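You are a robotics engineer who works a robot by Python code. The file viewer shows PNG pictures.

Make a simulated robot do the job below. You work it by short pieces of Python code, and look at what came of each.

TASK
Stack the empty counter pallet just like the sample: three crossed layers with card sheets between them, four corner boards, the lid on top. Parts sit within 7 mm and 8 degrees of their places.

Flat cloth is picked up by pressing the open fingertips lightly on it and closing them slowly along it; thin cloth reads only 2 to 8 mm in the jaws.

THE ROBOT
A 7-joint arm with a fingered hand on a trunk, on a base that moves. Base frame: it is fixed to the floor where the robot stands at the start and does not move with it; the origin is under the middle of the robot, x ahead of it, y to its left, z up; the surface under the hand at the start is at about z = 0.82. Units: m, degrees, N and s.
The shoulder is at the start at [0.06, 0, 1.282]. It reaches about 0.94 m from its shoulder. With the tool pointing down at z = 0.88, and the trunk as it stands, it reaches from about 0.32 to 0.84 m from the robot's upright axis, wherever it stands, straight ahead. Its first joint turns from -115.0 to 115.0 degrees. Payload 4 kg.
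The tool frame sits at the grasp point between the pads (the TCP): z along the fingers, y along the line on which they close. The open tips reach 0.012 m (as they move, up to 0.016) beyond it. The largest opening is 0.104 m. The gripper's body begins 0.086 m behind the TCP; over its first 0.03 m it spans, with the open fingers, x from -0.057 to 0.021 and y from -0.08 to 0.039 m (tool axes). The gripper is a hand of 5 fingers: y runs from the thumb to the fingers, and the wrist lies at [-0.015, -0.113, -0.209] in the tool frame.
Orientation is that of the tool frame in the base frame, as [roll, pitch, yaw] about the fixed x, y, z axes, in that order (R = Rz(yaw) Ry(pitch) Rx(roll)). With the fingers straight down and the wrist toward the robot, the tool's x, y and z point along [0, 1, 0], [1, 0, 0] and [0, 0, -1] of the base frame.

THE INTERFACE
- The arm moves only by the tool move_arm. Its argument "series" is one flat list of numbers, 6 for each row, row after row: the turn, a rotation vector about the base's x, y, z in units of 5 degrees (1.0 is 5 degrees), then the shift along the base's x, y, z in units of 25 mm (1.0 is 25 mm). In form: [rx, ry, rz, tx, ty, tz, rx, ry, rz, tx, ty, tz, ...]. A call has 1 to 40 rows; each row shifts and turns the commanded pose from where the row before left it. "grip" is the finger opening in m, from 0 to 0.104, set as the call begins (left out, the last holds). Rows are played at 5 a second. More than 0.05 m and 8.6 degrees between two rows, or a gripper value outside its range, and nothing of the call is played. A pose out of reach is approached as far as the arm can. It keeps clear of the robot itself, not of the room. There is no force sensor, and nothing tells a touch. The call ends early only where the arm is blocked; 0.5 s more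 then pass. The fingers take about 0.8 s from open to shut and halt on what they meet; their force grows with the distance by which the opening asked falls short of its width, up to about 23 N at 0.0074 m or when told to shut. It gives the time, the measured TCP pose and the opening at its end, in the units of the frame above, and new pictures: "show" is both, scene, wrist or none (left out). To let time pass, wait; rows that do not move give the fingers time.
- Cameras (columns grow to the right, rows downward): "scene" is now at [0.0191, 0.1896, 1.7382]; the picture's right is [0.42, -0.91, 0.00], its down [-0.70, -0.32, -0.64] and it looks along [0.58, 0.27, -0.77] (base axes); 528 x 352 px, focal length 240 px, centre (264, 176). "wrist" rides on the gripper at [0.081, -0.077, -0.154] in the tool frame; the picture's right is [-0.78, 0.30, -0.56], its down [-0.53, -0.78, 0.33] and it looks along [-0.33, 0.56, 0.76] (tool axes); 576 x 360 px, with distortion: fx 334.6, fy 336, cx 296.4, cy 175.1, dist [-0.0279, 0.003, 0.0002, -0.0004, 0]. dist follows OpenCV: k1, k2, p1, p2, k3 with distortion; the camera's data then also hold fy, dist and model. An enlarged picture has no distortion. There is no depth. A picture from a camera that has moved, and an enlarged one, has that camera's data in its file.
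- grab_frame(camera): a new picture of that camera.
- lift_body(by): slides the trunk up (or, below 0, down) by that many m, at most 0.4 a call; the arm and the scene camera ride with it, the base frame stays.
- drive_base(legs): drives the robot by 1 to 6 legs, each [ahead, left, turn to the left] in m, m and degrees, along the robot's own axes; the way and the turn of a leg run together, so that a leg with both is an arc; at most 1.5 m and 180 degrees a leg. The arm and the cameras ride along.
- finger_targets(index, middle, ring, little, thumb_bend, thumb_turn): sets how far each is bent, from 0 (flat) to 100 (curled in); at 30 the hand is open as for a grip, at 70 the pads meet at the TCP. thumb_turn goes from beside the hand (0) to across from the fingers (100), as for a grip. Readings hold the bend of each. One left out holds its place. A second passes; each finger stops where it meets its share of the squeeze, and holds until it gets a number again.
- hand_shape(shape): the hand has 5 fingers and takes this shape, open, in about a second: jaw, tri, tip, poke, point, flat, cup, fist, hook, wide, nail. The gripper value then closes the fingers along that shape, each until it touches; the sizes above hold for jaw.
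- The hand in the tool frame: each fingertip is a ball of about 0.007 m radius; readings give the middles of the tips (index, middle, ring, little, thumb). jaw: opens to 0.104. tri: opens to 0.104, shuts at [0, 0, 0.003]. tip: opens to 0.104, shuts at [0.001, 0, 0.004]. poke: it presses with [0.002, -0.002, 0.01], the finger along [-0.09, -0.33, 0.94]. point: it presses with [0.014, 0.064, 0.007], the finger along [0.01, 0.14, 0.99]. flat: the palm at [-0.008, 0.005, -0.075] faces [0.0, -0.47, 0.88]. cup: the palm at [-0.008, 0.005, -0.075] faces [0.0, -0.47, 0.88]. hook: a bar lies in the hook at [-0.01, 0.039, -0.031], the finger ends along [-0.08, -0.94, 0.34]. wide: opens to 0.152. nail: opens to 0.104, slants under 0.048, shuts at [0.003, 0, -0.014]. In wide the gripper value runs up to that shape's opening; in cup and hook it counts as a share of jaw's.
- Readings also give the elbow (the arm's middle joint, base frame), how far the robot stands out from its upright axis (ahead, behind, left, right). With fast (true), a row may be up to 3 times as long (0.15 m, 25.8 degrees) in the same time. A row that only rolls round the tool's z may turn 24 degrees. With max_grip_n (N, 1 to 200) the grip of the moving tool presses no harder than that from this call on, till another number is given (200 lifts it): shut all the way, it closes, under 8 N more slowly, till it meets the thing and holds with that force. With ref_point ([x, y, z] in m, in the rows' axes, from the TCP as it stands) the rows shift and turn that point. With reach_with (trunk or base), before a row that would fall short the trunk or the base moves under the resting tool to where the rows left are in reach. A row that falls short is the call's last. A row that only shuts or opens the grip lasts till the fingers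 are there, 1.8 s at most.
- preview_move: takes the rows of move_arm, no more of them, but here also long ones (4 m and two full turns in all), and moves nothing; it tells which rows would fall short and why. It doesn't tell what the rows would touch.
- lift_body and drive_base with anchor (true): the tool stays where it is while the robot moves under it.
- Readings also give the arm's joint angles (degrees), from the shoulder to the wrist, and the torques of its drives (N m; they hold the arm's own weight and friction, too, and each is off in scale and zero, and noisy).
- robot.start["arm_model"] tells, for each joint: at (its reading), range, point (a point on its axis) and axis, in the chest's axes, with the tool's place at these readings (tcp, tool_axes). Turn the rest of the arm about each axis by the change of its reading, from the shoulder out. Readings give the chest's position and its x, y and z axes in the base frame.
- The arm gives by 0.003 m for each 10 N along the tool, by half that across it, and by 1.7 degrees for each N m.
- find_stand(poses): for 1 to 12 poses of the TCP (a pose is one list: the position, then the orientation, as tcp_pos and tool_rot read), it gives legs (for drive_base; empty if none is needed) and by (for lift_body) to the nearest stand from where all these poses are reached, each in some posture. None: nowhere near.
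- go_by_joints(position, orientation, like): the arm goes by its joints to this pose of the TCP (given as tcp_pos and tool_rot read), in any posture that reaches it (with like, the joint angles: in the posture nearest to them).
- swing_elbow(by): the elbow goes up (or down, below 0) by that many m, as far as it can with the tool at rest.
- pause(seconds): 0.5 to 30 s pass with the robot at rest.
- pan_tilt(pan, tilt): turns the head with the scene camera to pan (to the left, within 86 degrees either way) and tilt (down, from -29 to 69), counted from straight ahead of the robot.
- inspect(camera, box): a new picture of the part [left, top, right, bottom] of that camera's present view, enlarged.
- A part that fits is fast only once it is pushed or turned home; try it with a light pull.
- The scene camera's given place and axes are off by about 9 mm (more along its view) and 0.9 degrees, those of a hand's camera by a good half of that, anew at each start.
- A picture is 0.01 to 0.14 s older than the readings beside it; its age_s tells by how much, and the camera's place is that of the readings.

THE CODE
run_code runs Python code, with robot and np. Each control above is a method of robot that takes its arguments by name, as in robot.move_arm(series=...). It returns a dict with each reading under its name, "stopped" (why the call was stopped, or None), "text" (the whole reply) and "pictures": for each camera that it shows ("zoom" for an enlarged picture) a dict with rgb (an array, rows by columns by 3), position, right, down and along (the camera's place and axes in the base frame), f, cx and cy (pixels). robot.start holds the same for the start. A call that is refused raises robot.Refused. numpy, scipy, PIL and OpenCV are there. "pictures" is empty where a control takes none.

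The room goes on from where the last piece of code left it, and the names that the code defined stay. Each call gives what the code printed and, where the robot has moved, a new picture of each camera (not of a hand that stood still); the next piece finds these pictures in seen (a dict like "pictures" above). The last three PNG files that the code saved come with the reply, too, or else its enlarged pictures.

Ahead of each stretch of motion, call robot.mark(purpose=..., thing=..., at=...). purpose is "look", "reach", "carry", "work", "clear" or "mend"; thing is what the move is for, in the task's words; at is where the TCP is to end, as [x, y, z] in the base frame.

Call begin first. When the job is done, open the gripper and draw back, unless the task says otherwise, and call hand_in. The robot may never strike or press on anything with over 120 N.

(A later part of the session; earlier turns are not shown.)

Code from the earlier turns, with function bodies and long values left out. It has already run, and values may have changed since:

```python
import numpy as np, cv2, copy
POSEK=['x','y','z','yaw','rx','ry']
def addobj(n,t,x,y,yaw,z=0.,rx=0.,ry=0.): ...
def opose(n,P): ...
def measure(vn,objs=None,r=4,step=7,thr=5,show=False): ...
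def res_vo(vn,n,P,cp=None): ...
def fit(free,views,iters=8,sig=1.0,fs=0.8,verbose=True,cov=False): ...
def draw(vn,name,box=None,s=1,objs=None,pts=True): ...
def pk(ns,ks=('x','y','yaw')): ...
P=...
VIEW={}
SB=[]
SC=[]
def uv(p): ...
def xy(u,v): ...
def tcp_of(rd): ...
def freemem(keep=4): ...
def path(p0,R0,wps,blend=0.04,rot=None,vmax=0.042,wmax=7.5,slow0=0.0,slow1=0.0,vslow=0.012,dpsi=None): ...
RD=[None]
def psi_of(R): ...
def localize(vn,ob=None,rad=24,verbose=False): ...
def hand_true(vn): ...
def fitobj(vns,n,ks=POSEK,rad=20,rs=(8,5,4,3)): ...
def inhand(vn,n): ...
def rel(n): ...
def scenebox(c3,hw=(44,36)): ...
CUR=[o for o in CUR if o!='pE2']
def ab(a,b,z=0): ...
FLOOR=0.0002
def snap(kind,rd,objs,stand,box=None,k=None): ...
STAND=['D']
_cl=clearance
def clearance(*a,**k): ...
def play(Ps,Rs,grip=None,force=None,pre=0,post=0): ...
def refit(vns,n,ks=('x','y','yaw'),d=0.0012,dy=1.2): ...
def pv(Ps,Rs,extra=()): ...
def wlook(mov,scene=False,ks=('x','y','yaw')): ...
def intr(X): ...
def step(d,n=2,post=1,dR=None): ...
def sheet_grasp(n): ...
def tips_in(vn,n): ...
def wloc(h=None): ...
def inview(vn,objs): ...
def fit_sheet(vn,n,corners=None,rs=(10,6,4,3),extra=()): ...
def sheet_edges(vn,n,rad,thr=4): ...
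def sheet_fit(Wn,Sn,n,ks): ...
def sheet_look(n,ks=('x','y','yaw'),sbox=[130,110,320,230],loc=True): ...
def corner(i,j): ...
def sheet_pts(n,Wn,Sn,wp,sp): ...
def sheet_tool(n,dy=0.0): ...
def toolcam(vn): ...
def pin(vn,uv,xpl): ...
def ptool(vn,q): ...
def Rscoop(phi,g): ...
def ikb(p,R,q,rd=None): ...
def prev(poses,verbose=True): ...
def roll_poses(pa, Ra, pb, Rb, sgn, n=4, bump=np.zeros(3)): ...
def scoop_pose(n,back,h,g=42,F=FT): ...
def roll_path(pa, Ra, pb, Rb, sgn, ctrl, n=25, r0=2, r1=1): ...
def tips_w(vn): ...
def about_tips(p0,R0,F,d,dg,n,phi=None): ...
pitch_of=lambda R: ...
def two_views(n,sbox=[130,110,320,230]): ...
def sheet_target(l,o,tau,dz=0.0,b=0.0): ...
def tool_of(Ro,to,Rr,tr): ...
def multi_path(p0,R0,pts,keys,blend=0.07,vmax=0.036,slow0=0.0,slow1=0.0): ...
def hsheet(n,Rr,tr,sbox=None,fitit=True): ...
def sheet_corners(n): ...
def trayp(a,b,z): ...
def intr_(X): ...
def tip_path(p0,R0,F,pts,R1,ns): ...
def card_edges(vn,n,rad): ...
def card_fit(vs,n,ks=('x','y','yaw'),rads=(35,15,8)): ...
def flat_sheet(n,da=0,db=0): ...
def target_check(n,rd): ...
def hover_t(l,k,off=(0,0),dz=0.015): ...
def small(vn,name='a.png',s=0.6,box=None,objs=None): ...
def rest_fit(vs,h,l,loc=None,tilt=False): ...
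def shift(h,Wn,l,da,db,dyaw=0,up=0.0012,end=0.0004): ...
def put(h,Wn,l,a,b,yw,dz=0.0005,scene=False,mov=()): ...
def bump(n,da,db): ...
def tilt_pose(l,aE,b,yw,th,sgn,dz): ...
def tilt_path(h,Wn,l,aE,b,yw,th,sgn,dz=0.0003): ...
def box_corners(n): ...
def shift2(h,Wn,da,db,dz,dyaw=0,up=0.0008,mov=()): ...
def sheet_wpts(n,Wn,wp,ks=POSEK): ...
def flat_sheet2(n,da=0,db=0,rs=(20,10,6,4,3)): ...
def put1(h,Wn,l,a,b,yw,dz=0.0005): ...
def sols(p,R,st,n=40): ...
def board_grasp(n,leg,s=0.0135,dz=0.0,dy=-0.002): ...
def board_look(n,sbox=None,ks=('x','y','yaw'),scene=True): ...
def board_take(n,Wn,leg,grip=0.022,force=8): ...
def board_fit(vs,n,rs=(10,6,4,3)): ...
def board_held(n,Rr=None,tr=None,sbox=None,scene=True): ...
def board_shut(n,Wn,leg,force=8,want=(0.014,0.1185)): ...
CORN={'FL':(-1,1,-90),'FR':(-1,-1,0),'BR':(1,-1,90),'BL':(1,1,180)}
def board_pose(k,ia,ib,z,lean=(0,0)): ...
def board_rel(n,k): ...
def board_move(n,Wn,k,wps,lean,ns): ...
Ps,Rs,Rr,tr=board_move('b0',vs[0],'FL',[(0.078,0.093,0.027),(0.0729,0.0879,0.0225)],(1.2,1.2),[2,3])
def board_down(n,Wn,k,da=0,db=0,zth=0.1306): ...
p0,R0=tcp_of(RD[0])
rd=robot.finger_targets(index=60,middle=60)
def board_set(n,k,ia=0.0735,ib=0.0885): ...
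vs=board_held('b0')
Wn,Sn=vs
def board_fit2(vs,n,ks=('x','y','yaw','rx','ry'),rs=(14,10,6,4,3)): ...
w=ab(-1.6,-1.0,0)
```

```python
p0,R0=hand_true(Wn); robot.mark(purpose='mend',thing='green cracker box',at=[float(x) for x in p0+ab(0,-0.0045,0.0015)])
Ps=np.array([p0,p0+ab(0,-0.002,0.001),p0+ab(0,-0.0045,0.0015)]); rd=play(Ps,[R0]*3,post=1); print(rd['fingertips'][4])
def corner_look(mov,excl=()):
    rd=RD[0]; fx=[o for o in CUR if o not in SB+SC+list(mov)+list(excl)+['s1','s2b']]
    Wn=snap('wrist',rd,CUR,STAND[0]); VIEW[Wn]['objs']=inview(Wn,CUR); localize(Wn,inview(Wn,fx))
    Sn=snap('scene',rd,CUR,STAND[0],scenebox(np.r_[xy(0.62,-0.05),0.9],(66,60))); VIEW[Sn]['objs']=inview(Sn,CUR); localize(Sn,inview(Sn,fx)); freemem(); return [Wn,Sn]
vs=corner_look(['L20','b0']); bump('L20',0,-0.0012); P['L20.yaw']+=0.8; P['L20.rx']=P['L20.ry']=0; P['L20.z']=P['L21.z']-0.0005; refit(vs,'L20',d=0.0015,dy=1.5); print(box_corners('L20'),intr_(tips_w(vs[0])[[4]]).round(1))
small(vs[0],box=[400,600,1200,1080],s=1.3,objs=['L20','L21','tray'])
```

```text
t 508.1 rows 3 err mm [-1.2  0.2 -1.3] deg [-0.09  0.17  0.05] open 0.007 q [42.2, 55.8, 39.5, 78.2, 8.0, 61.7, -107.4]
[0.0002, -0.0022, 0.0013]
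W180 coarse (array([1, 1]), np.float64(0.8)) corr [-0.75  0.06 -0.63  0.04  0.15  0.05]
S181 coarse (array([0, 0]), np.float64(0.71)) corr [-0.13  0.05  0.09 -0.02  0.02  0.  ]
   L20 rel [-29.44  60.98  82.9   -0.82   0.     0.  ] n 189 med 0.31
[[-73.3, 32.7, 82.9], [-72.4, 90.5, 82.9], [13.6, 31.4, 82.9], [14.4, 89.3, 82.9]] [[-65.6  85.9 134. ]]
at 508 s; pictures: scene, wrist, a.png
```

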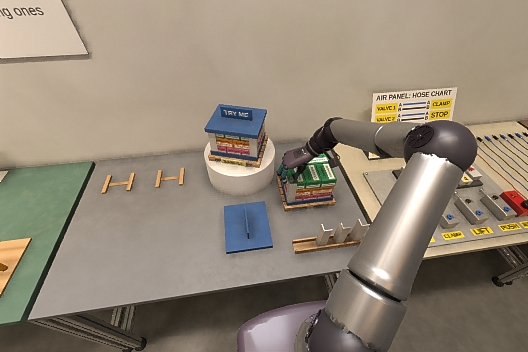

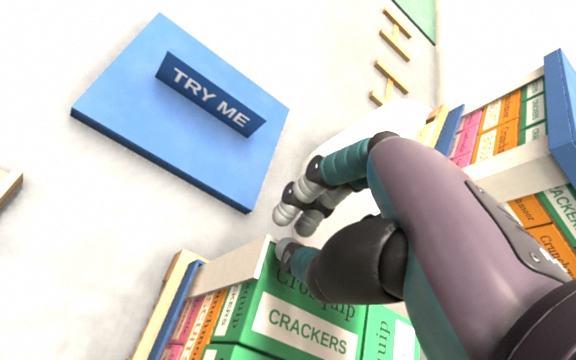

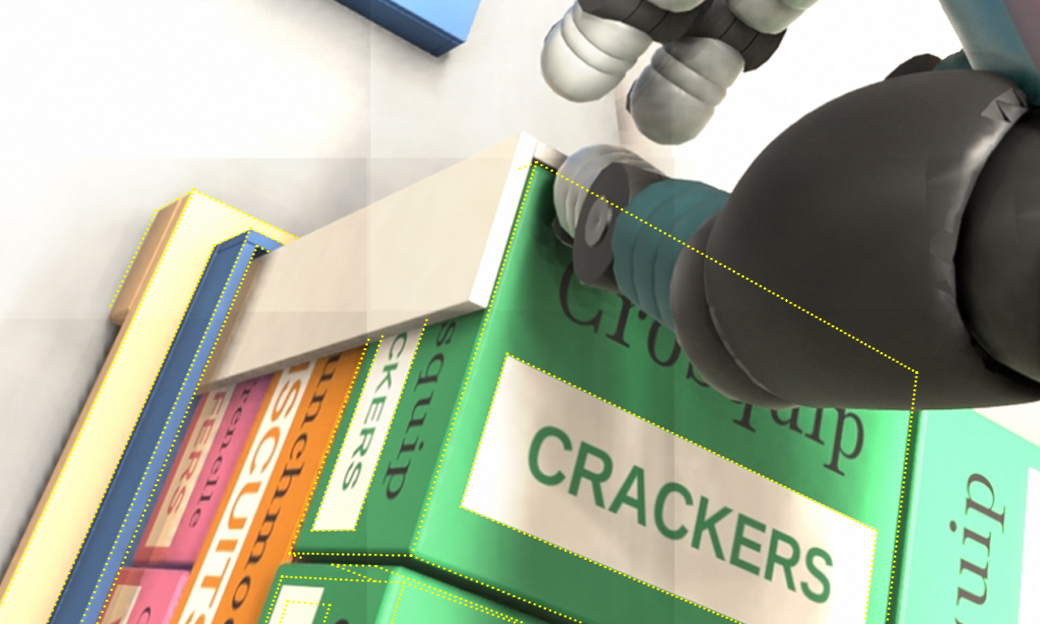

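```python
p0,R0=hand_true(vs[0])
Ps=np.array([p0,p0+ab(0.0003,-0.0015,-0.0005),p0+ab(0.0006,-0.003,-0.0005)]); rd=play(Ps,[R0]*3,post=1); print(rd['fingertips'][4])
vs=corner_look(['L20','b0']); bump('L20',0,-0.0008); P['L20.yaw']+=0.7; refit(vs,'L20',d=0.0015,dy=1.5); print(box_corners('L20'),intr_(tips_w(vs[0])[[4]]).round(1))
small(vs[0],box=[400,600,1200,1080],s=1.3,objs=['L20','L21','tray'])
```

```text
t 508.8 rows 3 err mm [0.  1.5 0.2] deg [-0.12  0.07 -0.01] open 0.0062 q [42.3, 56.0, 39.4, 77.9, 7.9, 62.0, -107.6]
[0.0, -0.0004, 0.0011]
W182 coarse (array([-2,  0]), np.float64(0.81)) corr [-0.42  0.09 -0.2  -0.01  0.19  0.01]
S183 coarse (array([-1,  0]), np.float64(0.72)) corr [-0.25 -0.11 -0.24 -0.02  0.03 -0.01]
   L20 rel [-29.56  60.29  82.9   -0.48   0.     0.  ] n 197 med 0.34
[[-73.2, 31.7, 82.9], [-72.7, 89.6, 82.9], [13.6, 31.0, 82.9], [14.1, 88.9, 82.9]] [[-65.   85.4 134. ]]
at 509 s; pictures: scene, wrist, a.png
```

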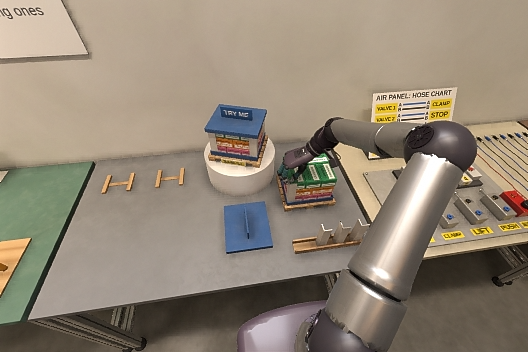

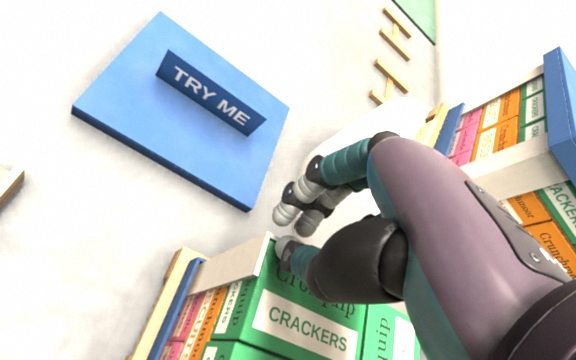

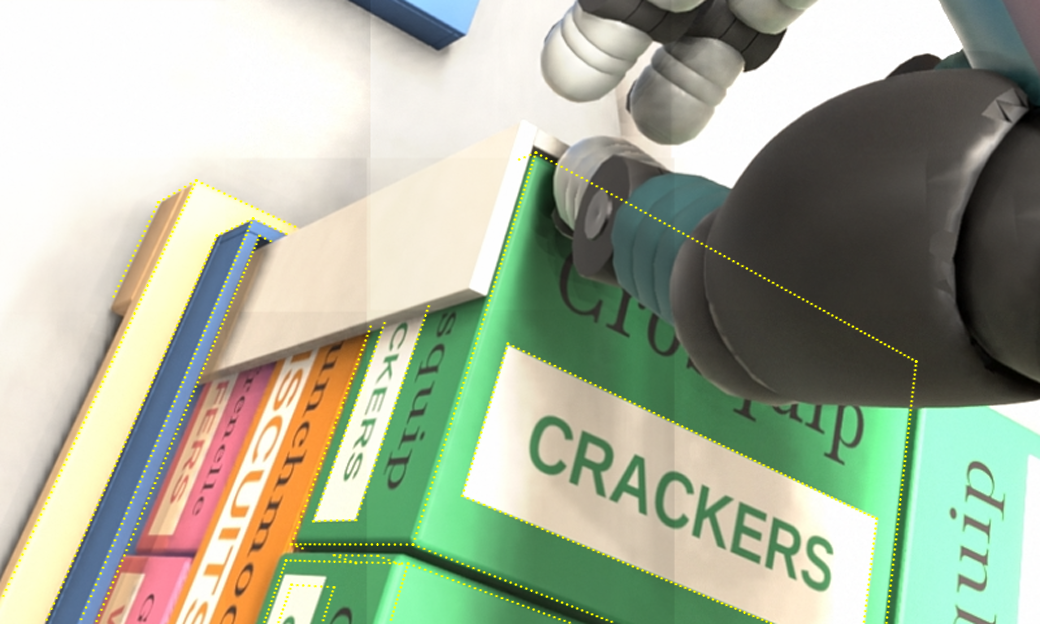

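```python
import inspect as _i
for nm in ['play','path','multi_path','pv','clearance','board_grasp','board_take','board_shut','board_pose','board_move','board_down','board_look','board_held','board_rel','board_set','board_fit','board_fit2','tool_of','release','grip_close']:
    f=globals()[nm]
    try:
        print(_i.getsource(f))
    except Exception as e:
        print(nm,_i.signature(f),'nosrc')
print(RD[0].keys())
print(RD[0]['text'])
```

```text
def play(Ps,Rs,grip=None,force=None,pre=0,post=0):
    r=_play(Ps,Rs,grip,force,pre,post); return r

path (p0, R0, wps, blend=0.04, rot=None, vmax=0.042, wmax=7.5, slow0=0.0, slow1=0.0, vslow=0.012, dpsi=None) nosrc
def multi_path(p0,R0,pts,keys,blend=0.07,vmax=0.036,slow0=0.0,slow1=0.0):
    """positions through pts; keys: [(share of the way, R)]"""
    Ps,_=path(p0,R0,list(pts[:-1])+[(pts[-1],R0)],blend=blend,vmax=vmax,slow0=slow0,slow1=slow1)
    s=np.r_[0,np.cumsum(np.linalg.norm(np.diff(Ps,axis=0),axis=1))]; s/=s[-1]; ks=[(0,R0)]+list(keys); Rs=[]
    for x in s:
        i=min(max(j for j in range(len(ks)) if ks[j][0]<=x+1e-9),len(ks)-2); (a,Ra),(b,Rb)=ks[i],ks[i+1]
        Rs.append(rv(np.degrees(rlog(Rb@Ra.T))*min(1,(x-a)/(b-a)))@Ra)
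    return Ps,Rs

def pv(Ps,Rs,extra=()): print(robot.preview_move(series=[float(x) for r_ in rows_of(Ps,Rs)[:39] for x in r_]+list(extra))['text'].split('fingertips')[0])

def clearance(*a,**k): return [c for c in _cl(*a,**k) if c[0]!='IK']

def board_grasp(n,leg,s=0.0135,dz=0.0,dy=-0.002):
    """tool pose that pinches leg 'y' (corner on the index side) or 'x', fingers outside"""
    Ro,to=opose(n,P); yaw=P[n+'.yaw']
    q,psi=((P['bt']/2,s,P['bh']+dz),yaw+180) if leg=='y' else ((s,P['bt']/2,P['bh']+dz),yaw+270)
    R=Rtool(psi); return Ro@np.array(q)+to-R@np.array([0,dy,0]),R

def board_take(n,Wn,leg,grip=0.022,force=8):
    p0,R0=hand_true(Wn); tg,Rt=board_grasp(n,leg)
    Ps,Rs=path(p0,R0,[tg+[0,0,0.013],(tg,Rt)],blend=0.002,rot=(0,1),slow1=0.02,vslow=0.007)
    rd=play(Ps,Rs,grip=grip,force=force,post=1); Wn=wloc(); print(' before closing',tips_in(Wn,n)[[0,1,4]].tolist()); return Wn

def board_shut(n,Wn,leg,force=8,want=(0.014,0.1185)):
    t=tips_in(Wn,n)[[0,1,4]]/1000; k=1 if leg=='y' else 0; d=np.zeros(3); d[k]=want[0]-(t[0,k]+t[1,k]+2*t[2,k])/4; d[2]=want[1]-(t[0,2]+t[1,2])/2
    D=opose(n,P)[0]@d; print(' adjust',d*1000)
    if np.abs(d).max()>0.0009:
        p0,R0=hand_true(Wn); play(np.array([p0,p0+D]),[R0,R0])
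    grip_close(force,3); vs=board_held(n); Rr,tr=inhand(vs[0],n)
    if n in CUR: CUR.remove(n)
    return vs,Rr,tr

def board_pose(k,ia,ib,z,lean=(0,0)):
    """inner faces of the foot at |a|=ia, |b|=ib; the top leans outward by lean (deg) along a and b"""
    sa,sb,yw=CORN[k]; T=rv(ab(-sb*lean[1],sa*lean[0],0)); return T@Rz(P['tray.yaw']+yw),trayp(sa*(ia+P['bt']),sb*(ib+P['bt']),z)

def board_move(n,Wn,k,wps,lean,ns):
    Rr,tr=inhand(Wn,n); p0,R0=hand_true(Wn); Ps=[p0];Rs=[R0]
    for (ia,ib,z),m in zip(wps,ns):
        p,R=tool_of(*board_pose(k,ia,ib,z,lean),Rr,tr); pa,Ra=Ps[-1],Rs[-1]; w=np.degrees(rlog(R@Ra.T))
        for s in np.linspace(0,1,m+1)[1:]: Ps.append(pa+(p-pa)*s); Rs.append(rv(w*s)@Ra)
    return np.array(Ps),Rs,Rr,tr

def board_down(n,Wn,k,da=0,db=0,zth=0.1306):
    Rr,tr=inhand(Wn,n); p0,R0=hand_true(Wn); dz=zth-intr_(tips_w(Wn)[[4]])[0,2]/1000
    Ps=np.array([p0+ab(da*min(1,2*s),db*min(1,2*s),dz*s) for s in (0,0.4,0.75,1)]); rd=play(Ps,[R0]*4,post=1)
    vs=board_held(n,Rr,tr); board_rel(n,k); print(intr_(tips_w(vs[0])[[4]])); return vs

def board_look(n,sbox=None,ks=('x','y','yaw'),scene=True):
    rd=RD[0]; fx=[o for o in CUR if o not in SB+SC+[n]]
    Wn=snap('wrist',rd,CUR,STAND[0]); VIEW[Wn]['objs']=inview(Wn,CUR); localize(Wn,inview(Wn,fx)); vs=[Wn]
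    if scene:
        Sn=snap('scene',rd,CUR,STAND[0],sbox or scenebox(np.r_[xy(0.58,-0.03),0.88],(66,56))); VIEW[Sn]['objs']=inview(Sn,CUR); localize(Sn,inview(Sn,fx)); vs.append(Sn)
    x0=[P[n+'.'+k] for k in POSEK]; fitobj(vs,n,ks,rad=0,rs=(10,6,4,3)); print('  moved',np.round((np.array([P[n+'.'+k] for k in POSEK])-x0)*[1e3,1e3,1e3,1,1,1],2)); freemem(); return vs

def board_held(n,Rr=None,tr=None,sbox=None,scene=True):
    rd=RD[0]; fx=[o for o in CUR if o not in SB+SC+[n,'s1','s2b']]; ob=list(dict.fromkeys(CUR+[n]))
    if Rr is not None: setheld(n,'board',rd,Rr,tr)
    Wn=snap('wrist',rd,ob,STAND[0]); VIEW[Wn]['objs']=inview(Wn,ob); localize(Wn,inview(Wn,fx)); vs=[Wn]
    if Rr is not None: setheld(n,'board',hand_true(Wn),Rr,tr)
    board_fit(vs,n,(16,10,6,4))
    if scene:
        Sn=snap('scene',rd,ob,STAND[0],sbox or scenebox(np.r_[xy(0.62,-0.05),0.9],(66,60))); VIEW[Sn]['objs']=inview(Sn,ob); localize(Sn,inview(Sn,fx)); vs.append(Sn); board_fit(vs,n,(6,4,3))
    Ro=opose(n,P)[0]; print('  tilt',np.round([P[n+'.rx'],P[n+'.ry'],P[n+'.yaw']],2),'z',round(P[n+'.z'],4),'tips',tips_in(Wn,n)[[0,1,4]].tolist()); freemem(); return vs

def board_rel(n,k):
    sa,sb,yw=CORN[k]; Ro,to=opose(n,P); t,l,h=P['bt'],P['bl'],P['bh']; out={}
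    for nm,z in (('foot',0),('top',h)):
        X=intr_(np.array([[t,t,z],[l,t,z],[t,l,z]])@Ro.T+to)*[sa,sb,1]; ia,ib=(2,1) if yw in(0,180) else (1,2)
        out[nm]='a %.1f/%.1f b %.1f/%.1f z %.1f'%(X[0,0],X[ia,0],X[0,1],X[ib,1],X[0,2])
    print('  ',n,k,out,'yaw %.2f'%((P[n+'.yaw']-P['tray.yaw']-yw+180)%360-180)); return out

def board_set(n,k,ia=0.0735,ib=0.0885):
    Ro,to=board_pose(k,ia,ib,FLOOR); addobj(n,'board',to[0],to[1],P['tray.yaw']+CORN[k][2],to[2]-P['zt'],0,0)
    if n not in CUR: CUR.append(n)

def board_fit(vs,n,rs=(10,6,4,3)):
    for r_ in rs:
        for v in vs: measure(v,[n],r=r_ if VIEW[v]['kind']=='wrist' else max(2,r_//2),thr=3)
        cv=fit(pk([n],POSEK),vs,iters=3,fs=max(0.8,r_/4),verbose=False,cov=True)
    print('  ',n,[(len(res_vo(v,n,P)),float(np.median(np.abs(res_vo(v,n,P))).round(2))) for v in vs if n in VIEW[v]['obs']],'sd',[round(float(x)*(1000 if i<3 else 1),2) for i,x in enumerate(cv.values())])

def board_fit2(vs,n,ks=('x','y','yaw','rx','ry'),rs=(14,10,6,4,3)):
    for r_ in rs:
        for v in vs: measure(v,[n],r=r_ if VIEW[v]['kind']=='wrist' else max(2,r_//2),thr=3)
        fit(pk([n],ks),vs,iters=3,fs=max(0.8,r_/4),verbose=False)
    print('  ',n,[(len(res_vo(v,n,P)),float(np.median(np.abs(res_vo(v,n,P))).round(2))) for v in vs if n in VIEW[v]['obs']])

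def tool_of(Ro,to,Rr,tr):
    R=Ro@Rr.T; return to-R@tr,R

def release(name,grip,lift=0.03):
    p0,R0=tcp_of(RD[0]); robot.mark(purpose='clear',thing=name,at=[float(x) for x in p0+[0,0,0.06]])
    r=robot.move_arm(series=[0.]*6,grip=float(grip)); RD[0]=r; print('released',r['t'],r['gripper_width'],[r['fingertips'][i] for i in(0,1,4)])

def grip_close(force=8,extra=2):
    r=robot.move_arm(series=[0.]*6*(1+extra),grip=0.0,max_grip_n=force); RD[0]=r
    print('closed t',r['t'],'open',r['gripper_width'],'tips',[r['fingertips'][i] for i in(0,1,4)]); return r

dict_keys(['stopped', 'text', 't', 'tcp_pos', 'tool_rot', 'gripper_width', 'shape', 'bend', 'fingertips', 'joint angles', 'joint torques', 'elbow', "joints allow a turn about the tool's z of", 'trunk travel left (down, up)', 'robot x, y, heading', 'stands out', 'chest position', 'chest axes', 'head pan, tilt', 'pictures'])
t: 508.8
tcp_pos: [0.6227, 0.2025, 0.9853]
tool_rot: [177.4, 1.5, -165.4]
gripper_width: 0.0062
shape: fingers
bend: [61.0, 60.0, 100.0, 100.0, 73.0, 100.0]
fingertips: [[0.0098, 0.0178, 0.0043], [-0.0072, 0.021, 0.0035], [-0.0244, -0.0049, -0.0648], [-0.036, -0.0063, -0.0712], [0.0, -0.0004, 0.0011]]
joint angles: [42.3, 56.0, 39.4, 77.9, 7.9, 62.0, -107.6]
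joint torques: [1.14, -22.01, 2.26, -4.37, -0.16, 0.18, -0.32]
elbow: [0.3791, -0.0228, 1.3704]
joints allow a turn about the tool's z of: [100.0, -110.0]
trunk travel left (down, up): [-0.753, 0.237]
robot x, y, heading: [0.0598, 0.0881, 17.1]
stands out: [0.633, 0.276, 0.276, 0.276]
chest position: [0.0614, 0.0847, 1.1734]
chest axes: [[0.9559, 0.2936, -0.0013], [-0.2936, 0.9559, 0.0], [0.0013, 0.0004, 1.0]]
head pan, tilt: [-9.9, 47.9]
at 509 s; pictures: none, as the robot has not moved
```

```python
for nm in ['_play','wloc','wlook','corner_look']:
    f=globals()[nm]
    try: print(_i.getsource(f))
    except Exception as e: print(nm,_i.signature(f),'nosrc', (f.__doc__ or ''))
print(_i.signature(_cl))
P['L20.z']=P['L21.z']; board_set('b0','FL')
p0,R0=tcp_of(RD[0]); tg,Rt=board_grasp('b1','y'); hv=tg+[0,0,0.022]
print(uv(p0),p0,uv(hv),hv,psi_of(R0),psi_of(Rt))
Ps,Rs=path(p0,R0,[p0+[0,0,0.035],np.r_[hv[:2]*0.75+p0[:2]*0.25,p0[2]+0.03],(hv,Rt)],blend=0.02,rot=(0.2,0.9),slow0=0.01,slow1=0.02)
print(len(Ps)); print(np.round(Ps,3)); pv(Ps,Rs); print(clearance(Ps[2:],Rs[2:],RD[0]))
```

```text
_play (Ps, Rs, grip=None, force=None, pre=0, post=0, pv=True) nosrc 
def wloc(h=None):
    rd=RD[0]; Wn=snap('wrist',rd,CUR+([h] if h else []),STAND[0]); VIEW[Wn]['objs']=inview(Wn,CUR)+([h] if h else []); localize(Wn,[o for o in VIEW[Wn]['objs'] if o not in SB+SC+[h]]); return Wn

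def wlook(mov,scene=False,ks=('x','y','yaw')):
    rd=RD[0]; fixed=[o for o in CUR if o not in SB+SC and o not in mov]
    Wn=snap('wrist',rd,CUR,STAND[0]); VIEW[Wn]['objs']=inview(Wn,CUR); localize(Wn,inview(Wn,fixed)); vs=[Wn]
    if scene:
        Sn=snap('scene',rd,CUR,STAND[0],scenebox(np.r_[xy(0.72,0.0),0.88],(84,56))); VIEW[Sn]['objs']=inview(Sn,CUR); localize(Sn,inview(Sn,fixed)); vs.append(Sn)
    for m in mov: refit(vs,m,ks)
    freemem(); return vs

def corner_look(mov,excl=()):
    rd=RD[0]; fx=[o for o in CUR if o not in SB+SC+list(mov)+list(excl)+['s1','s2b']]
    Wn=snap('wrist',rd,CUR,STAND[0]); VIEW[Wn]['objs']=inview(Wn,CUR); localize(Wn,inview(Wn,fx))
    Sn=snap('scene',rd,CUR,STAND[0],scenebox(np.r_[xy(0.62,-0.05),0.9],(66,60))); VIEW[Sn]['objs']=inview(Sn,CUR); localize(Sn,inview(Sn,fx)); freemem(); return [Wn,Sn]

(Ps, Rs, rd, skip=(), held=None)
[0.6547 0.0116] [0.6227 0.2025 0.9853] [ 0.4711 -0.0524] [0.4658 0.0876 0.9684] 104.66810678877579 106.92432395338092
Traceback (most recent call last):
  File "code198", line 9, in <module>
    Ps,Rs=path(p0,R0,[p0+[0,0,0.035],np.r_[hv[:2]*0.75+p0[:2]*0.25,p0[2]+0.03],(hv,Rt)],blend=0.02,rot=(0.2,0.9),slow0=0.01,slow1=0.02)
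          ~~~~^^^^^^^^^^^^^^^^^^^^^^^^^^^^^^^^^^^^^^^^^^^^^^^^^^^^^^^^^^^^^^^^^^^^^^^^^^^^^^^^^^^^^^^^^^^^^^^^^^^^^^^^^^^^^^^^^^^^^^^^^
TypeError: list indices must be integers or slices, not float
at 509 s; pictures: none, as the robot has not moved
```

```python
p0,R0=tcp_of(RD[0])
robot.mark(purpose='clear',thing='first corner board',at=[float(x) for x in p0+[0,0,0.035]])
Ps=np.array([p0+[0,0,z] for z in (0,0.006,0.018,0.035)])
rd=play(Ps,[R0]*4)
vs=corner_look(['L20','b0'])
refit(vs,'L20'); print(box_corners.__doc__)
board_fit2(vs,'b0',rs=(8,6,4,3)); board_rel('b0','FL')
draw(vs[0],'a.png',s=0.6,objs=['b0','L20','tray']); draw(vs[1],'b.png',s=1,objs=['b0','L20','tray'])
```

```text
t 510.0 rows 3 err mm [ 0.5 -1.4 -2.5] deg [-0.1  -0.03  0.1 ] open 0.0111 q [42.9, 52.9, 40.4, 77.3, 8.6, 65.1, -105.9]
W184 coarse (array([2, 2]), np.float64(0.8)) corr [-1.33 -0.07 -0.5   0.04  0.16  0.07]
S185 coarse (array([0, 0]), np.float64(0.73)) corr [-0.25 -0.13 -0.3  -0.02  0.03 -0.  ]
   L20 rel [-29.72  60.25  83.4   -0.5    0.     0.  ] n 226 med 0.28
None
   b0 [(102, 0.56), (47, 0.51)]
   b0 FL {'foot': 'a 71.4/71.2 b 89.5/89.7 z 0.2', 'top': 'a 73.8/73.6 b 88.9/89.1 z 123.3'} yaw 0.41
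at 510 s; pictures: scene, wrist, a.png, b.png
```

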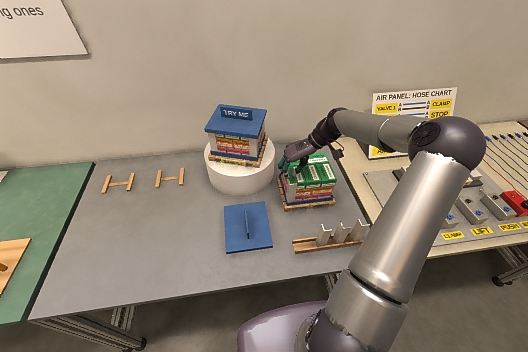

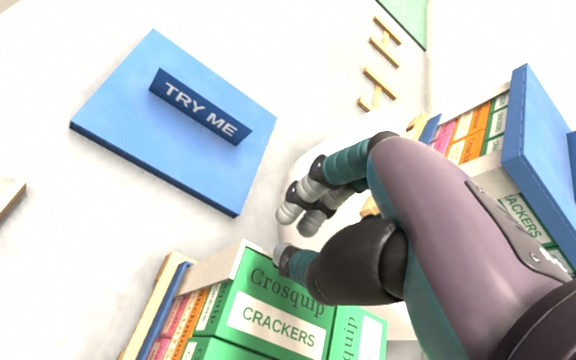

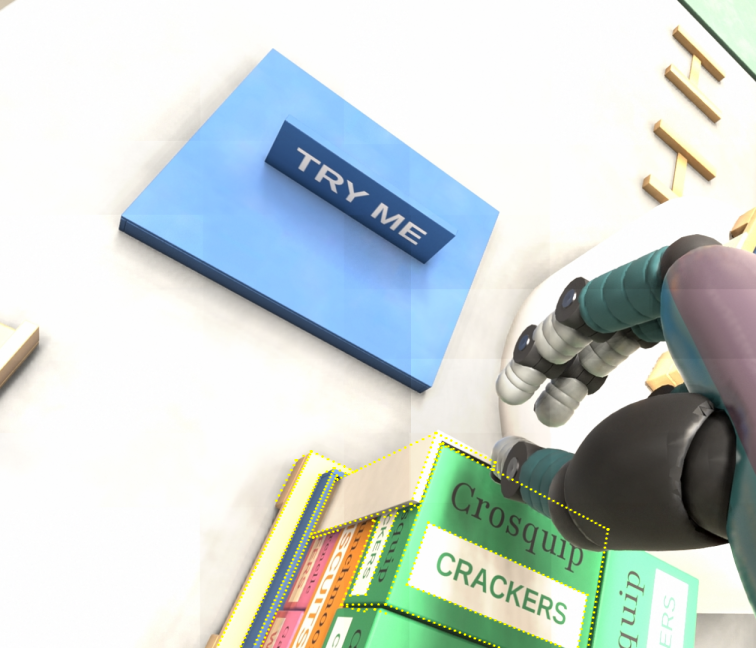

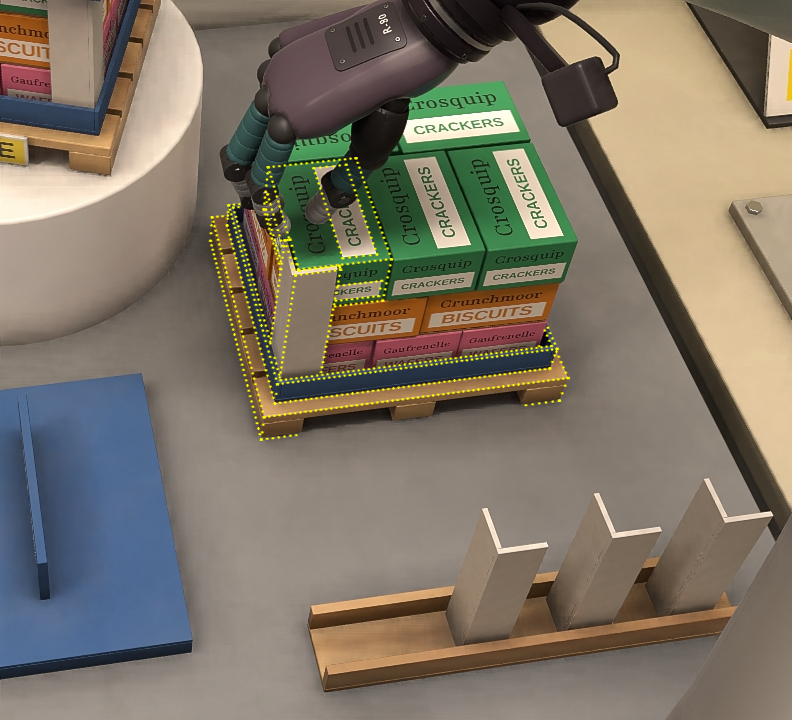

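```python
board_set('b0','FL',0.0735,0.0895)
p0,R0=tcp_of(RD[0]); tg,Rt=board_grasp('b1','y'); hv=tg+[0,0,0.022]
Ps,Rs=multi_path(p0,R0,[np.r_[hv[:2]*0.7+p0[:2]*0.3,p0[2]-0.005],hv],[(0.8,Rt),(1.0,Rt)],blend=0.04,slow1=0.02)
print(len(Ps)); pv(Ps,Rs); cl=clearance(Ps,Rs,RD[0]); print(cl)
robot.mark(purpose='reach',thing='second corner board',at=[float(x) for x in tg])
rd=play(Ps,Rs,grip=0.022,force=8); print(rd['shape'],rd['fingertips'])
vs=board_look('b1'); print(tips_in(vs[0],'b1')[[0,1,4]])
draw(vs[0],'a.png',s=0.6,objs=['b0','b1','b2','tray']); draw(vs[1],'b.png',s=1,objs=['b1'])
```

```text
11
every row is in reach

[('b1', (0.01, 10)), ('L20', (0.032, 0)), ('b0', (0.032, 1)), ('b2', (0.052, 10))]
t 512.9 rows 10 err mm [ 0.8 -1.   0.3] deg [ 0.    0.   -0.02] open 0.0235 q [65.6, 42.8, 40.5, 107.9, 6.8, 56.4, -123.5]
tri [[0.0088, 0.0178, 0.0038], [-0.0089, 0.0178, 0.003], [-0.0248, -0.0073, -0.0556], [-0.0367, -0.0082, -0.0624], [-0.0007, -0.0189, 0.003]]
W186 coarse (array([-3, -2]), np.float64(0.78)) corr [ 0.22  0.32 -1.07  0.05  0.09  0.  ]
S187 coarse (array([-1,  0]), np.float64(0.76)) corr [ 0.31 -0.16 -0.1  -0.03  0.    0.02]
b1 coarse None n 195 med 0.32 [0.453, 0.0832, 0.004, -73.0392, 0.0, 0.0]
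  moved [-0.01 -0.03  0.    0.04  0.    0.  ]
[[-17.1   4.  141.8]
 [-17.1  21.7 142.6]
 [ 19.6  13.5 142.6]]
at 513 s; pictures: scene, wrist, a.png, b.png
```

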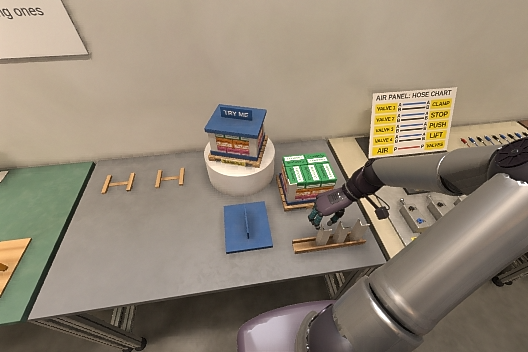

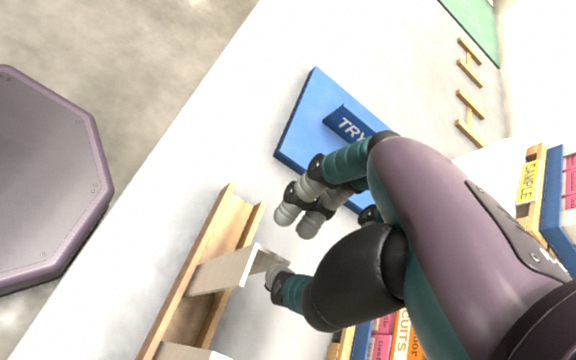

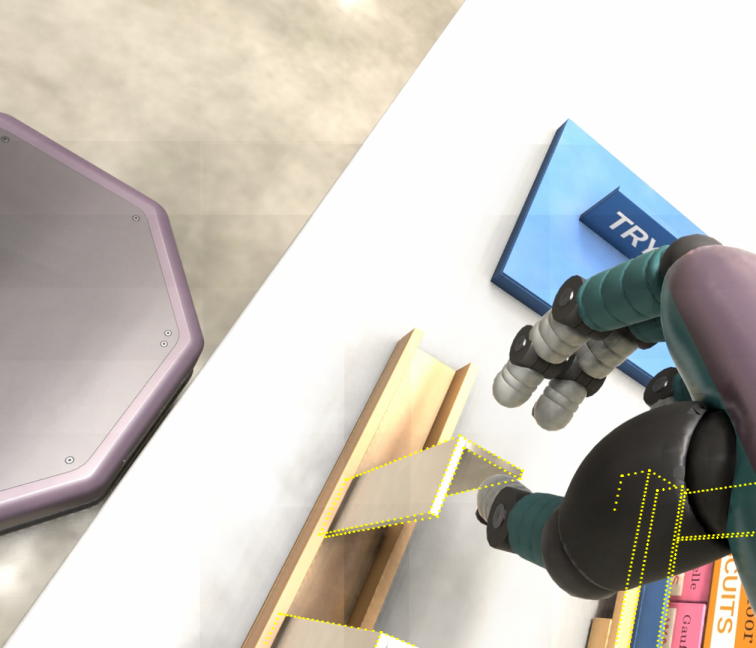

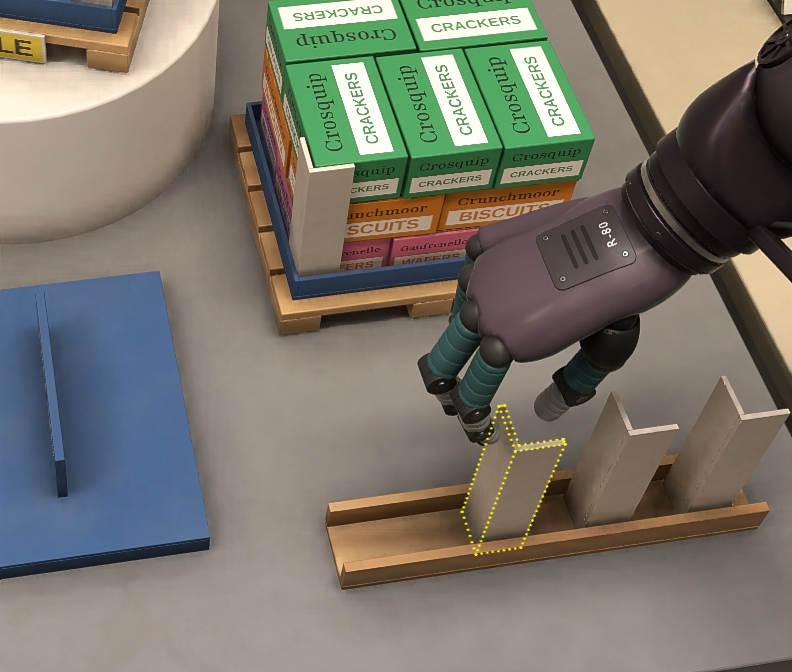

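```python
n='b1'; Wn=vs[0]
p0,R0=hand_true(Wn); tg,Rt=board_grasp(n,'y',dz=0.0005)
print((tg-p0)*1000)
Ps,Rs=path(p0,R0,[tg+[0,0,0.013],(tg,Rt)],blend=0.002,rot=(0,1),slow1=0.02,vslow=0.007)
rd=play(Ps,Rs,grip=0.022,force=8,post=1); Wn=wloc(); print(' before closing',tips_in(Wn,n)[[0,1,4]].tolist())
small(Wn,'a.png',0.5,objs=['b1'])
```

```text
[  0.3436   1.2565 -22.0501]
t 514.1 rows 5 err mm [-0.1  1.  -1. ] deg [-0.1  -0.03 -0.06] open 0.0235 q [64.4, 45.9, 39.2, 107.9, 5.6, 53.6, -123.9]
W188 coarse (array([1, 6]), np.float64(0.74)) corr [-0.33 -1.19  0.32  0.06 -0.02 -0.04]
 before closing [[-18.4, 4.7, 119.8], [-18.4, 22.4, 120.6], [18.3, 14.2, 120.6]]
at 514 s; pictures: scene, wrist, a.png
```

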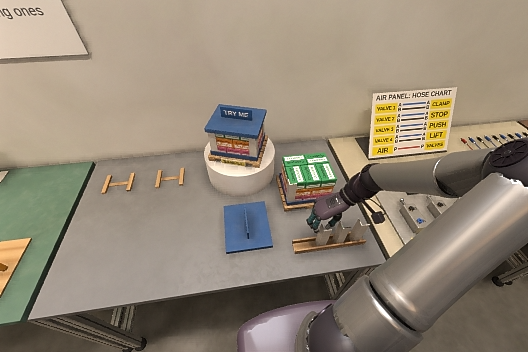

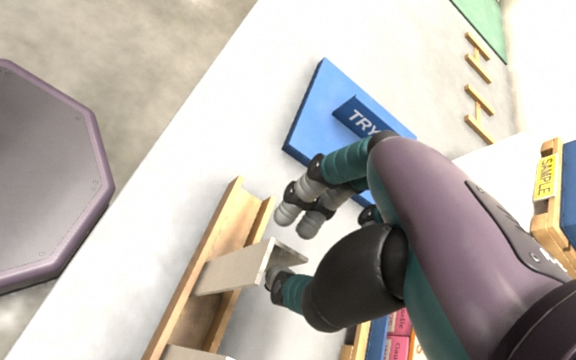

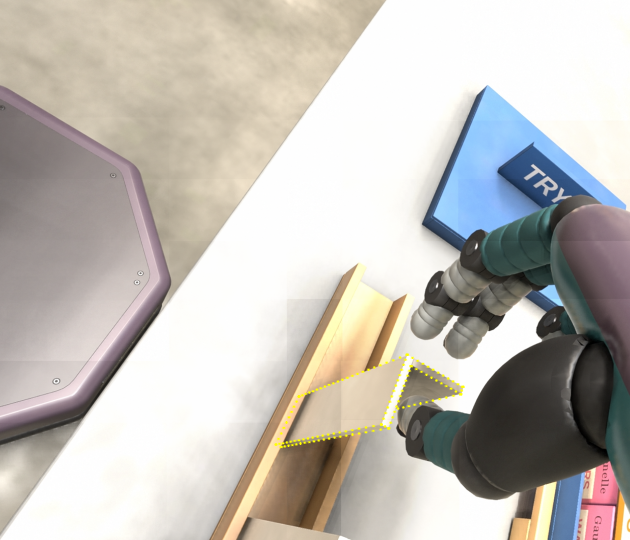

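```python
vs,Rr,tr=board_shut(n,Wn,'y',want=(0.014,0.1205))
P[n+'.z']=0.004; P[n+'.rx']=0; P[n+'.ry']=0; P[n+'.yaw']=-73.04
board_fit2(vs,n,rs=(8,6,4,3)); print([round(P[n+'.'+k],4) for k in POSEK], tips_in(vs[0],n)[[0,1,4]].tolist())
Rr,tr=inhand(vs[0],n)
draw(vs[0],'a.png',s=0.6,objs=['b1']); draw(vs[1],'b.png',s=1,objs=['b1'])
```

```text
adjust [0.    0.125 0.3  ]
closed t 516.3 open 0.0014 tips [[0.0092, 0.0066, 0.0045], [-0.0089, 0.007, 0.0029], [0.0, -0.0067, 0.0021]]
W189 coarse (array([2, 6]), np.float64(0.78)) corr [-0.07 -1.04  0.41  0.09 -0.07 -0.03]
   b1 [(133, 0.81)] sd [0.27, 0.5, 1.52, 0.4, 0.22, 0.14]
S190 coarse (array([-1,  0]), np.float64(0.76)) corr [ 0.15 -0.09 -0.3  -0.03  0.01 -0.  ]
   b1 [(140, 0.44), (31, 0.86)] sd [0.19, 0.28, 0.72, 0.28, 0.17, 0.11]
  tilt [ -2.22  -1.55 -70.08] z 0.0061 tips [[-5.6, 4.8, 117.2], [-5.0, 22.9, 118.6], [8.2, 13.3, 118.9]]
   b1 [(73, 0.79), (30, 1.0)]
[np.float64(0.4565), np.float64(0.0816), 0.004, np.float64(-72.0), np.float64(0.748), np.float64(-0.4355)] [[-11.1, 2.9, 118.9], [-11.1, 21.0, 120.3], [2.4, 11.8, 121.3]]
at 516 s; pictures: scene, wrist, a.png, b.png
```

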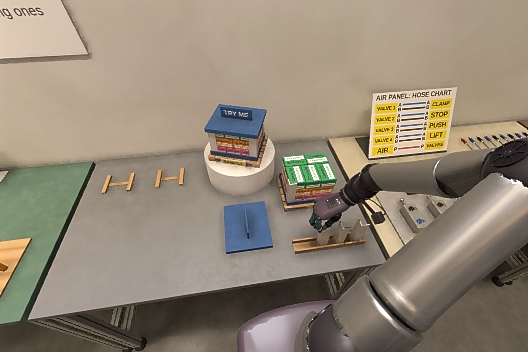

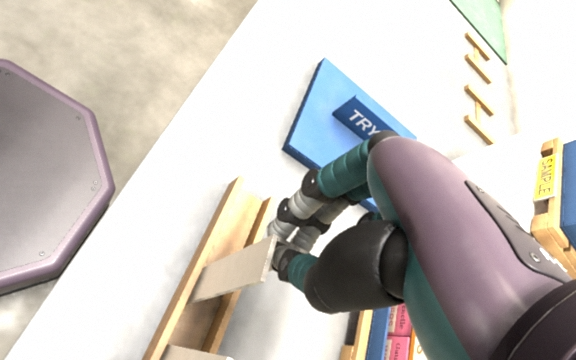

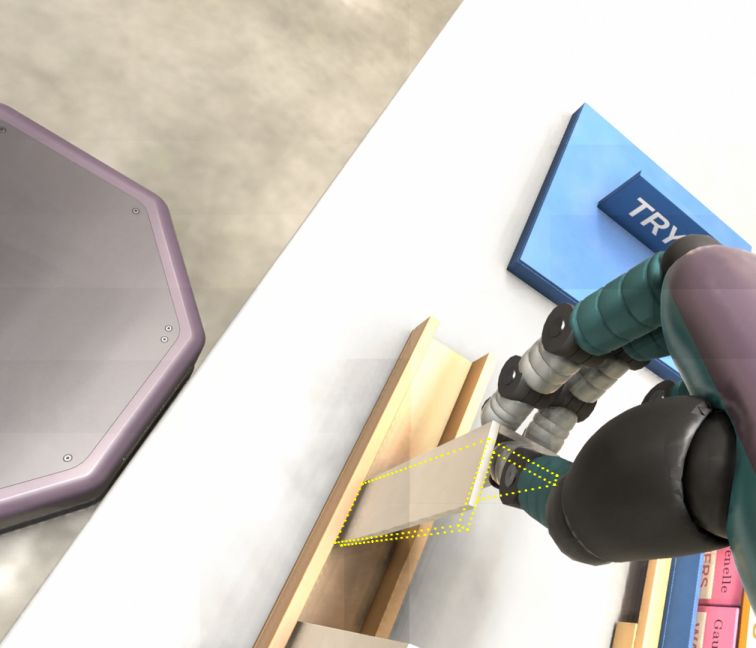

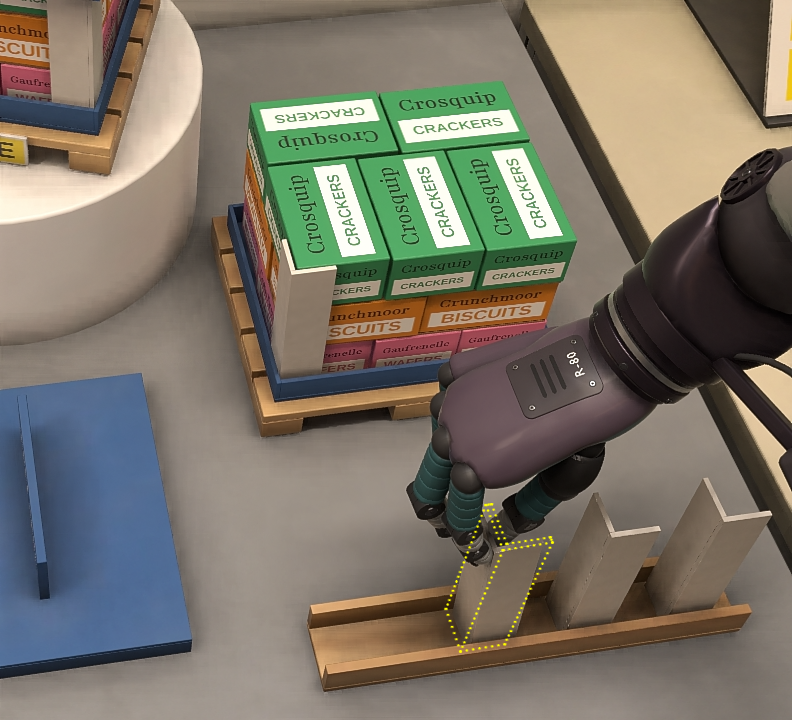

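```python
def board_from_tips(n,Wn,rx,ry,yaw,thumb):
    P[n+'.rx']=rx;P[n+'.ry']=ry;P[n+'.yaw']=yaw; Ro,to=opose(n,P); t=tips_w(Wn)[4]-Ro@np.array(thumb)/1000
    P[n+'.x'],P[n+'.y'],P[n+'.z']=t[0],t[1],t[2]-P['zt']
board_from_tips(n,vs[0],-2.22,-1.55,-70.08,(8.2,13.3,119.8))
board_fit2(vs,n,rs=(5,4,3)); print([round(P[n+'.'+k],4) for k in POSEK], tips_in(vs[0],n)[[0,1,4]].tolist())
Rr,tr=inhand(vs[0],n)
draw(vs[0],'a.png',s=1,box=[500,500,1100,1000],objs=['b1']); 
p0,R0=hand_true(vs[0])
pe,Re=tool_of(*board_pose('BL',0.084,0.099,0.032),Rr,tr); print(uv(pe),pe,psi_of(Re),psi_of(R0))
```

```text
b1 [(135, 0.41), (32, 0.89)]
[np.float64(0.4554), np.float64(0.08), np.float64(0.0052), np.float64(-69.9535), np.float64(-2.4007), np.float64(-1.3965)] [[-5.3, 4.5, 118.2], [-4.7, 22.6, 119.6], [8.5, 12.9, 119.8]]
[0.8043 0.0139] [0.7651 0.2485 1.0044] 13.779012864984342 106.87985890431392
at 516 s; pictures: a.png
```

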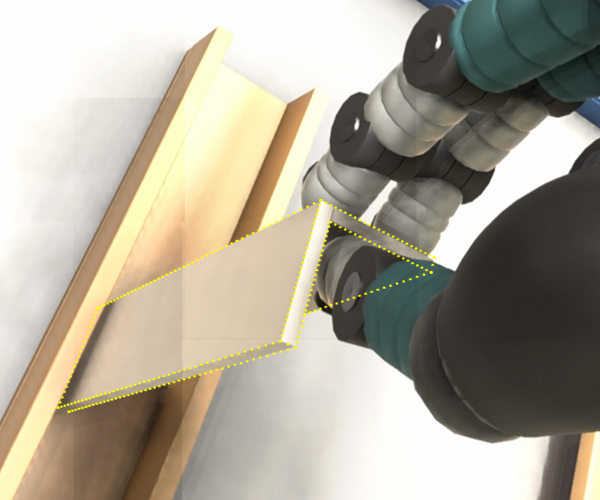

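```python
def board_carry_plan(Wn,k,Rr,tr,ia=0.084,ib=0.099,z=0.032,hfoot=0.145,mid=None,keys=None):
    p0,R0=hand_true(Wn); pe,Re=tool_of(*board_pose(k,ia,ib,z),Rr,tr); pt,_=tool_of(*board_pose(k,ia+0.002,ib+0.002,hfoot),Rr,tr)
    up=np.r_[p0[:2]+(pt[:2]-p0[:2])*0.05,p0[2]+0.08]; m=np.r_[p0[:2]+(pt[:2]-p0[:2])*0.35,pt[2]+0.012] if mid is None else mid
    pts=[p0+[0,0,0.03],up,m,pt+[0,0,0.012],pe]
    Ps,Rs=multi_path(p0,R0,pts,keys or [(0.06,R0),(0.72,Re),(1.0,Re)],blend=0.03,vmax=0.034,slow0=0.02,slow1=0.05)
    return Ps,Rs,pe,Re
Ps,Rs,pe,Re=board_carry_plan(vs[0],'BL',Rr,tr)
print(len(Ps)); 
for p,R in zip(Ps,Rs): print(np.round(intr_(R@tr+p)[0],1),round(psi_of(R),1))
pv(Ps,Rs); print(clearance(Ps,Rs,RD[0],held=('board',Rr,tr)))
p2,R2=tool_of(*board_pose('BL',0.074,0.089,0.014,(1.2,1.2)),Rr,tr); print(clearance(np.array([Ps[-1],p2]),[Rs[-1],R2],RD[0]))
```

```text
24
[-260.1   18.1  -25.7] 106.9
[-260.1   18.1  -19.6] 106.9
[-260.    18.1   -8.6] 106.9
[-258.    18.5    6.6] 106.9
[-250.3   22.    33.4] 99.9
[-233.1   27.8   61.3] 91.5
[-211.4   34.4   86.1] 83.0
[-187.8   41.2  109.6] 74.6
[-163.8   47.9  133. ] 66.2
[-135.1   55.3  149.9] 57.8
[-101.7   63.4  155.9] 49.4
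[-67.5  71.3 156.9] 40.9
[-33.1  79.  156.9] 32.5
[  1.5  86.4 156.9] 24.0
[ 36.1  93.4 157. ] 15.6
[ 68.8 100.  155.3] 13.8
[ 85.8 103.1 128.8] 13.8
[ 88.3 103.3 101.9] 13.8
[ 88. 103.  84.] 13.8
[ 87.8 102.8  72.2] 13.8
[ 87.6 102.6  60.6] 13.8
[ 87.5 102.5  48.9] 13.8
[ 87.3 102.3  38. ] 13.8
[ 87.2 102.2  32. ] 13.8
every row is in reach

[('L03', (0.01, 23)), ('s1', (0.01, 20)), ('L24', (0.01, 23)), ('L10', (0.011, 20))]
[('L24', (0.003, 1)), ('Slid', (0.033, 1)), ('ped', (0.037, 1)), ('s1', (0.042, 1))]
at 516 s; pictures: scene, wrist
```

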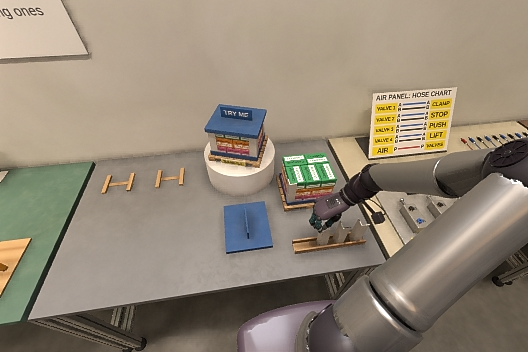

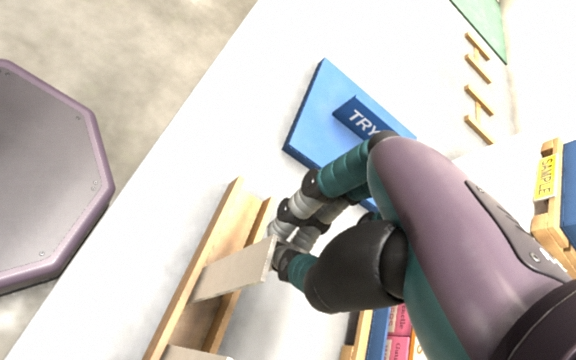

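```python
def board_over(Wn,k,Rr,tr,ia=0.083,ib=0.098,z=0.138,mid=None,keys=None):
    p0,R0=hand_true(Wn); pe,Re=tool_of(*board_pose(k,ia,ib,z),Rr,tr)
    up=np.r_[p0[:2]+(pe[:2]-p0[:2])*0.05,p0[2]+0.08]; m=np.r_[p0[:2]+(pe[:2]-p0[:2])*0.35,pe[2]+0.018] if mid is None else mid
    pts=[p0+[0,0,0.03],up,m,np.r_[pe[:2]+(p0[:2]-pe[:2])*0.08,pe[2]+0.018],pe]
    Ps,Rs=multi_path(p0,R0,pts,keys or [(0.08,R0),(0.92,Re),(1.0,Re)],blend=0.03,vmax=0.034,slow0=0.02,slow1=0.02)
    return Ps,Rs,pe,Re
Ps,Rs,pe,Re=board_over(vs[0],'BL',Rr,tr)
cl=clearance(Ps,Rs,RD[0],held=('board',Rr,tr)); print(len(Ps),cl)
assert cl[0][1][0]>0.008
robot.mark(purpose='carry',thing='second corner board',at=[float(x) for x in tool_of(*board_pose('BL',0.074,0.089,0.014),Rr,tr)[0]])
rd=play(Ps,Rs,post=1)
SBOX=scenebox(np.r_[xy(0.76,-0.03),0.98],(56,56))
vs=board_held(n,Rr,tr,sbox=SBOX); board_rel(n,'BL')
draw(vs[0],'a.png',s=0.6,objs=['b1','L24','L23','b0','tray']); draw(vs[1],'b.png',s=1,objs=['b1'])
```

```text
19 [('L24', (0.017, 18)), ('b2', (0.032, 0)), ('L20', (0.032, 11)), ('b0', (0.033, 11))]
t 521.2 rows 19 err mm [ 1.5 -0.3 -0.7] deg [0.22 0.58 0.3 ] open 0.0009 q [8.5, 38.3, 3.0, 73.9, 2.7, 28.6, -5.5]
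W191 coarse (array([-1,  1]), np.float64(0.84)) corr [ 0.4  -1.01 -0.7  -0.12  0.04 -0.04]
   b1 [(139, 0.17)] sd [0.42, 0.24, 1.43, 0.33, 0.12, 0.19]
S192 coarse (array([-1,  0]), np.float64(0.7)) corr [ 0.41  0.01 -0.22 -0.03 -0.   -0.01]
   b1 [(136, 0.27), (83, 0.27)] sd [0.25, 0.13, 0.56, 0.3, 0.08, 0.15]
  tilt [   0.12    0.97 -165.27] z 0.1686 tips [[-5.3, 3.8, 119.1], [-5.4, 21.9, 120.6], [8.6, 13.2, 120.0]]
   b1 BL {'foot': 'a 82.7/81.8 b 98.5/99.5 z 137.8', 'top': 'a 84.6/83.7 b 97.7/98.6 z 260.9'} yaw -2.23
at 521 s; pictures: scene, wrist, a.png, b.png
```

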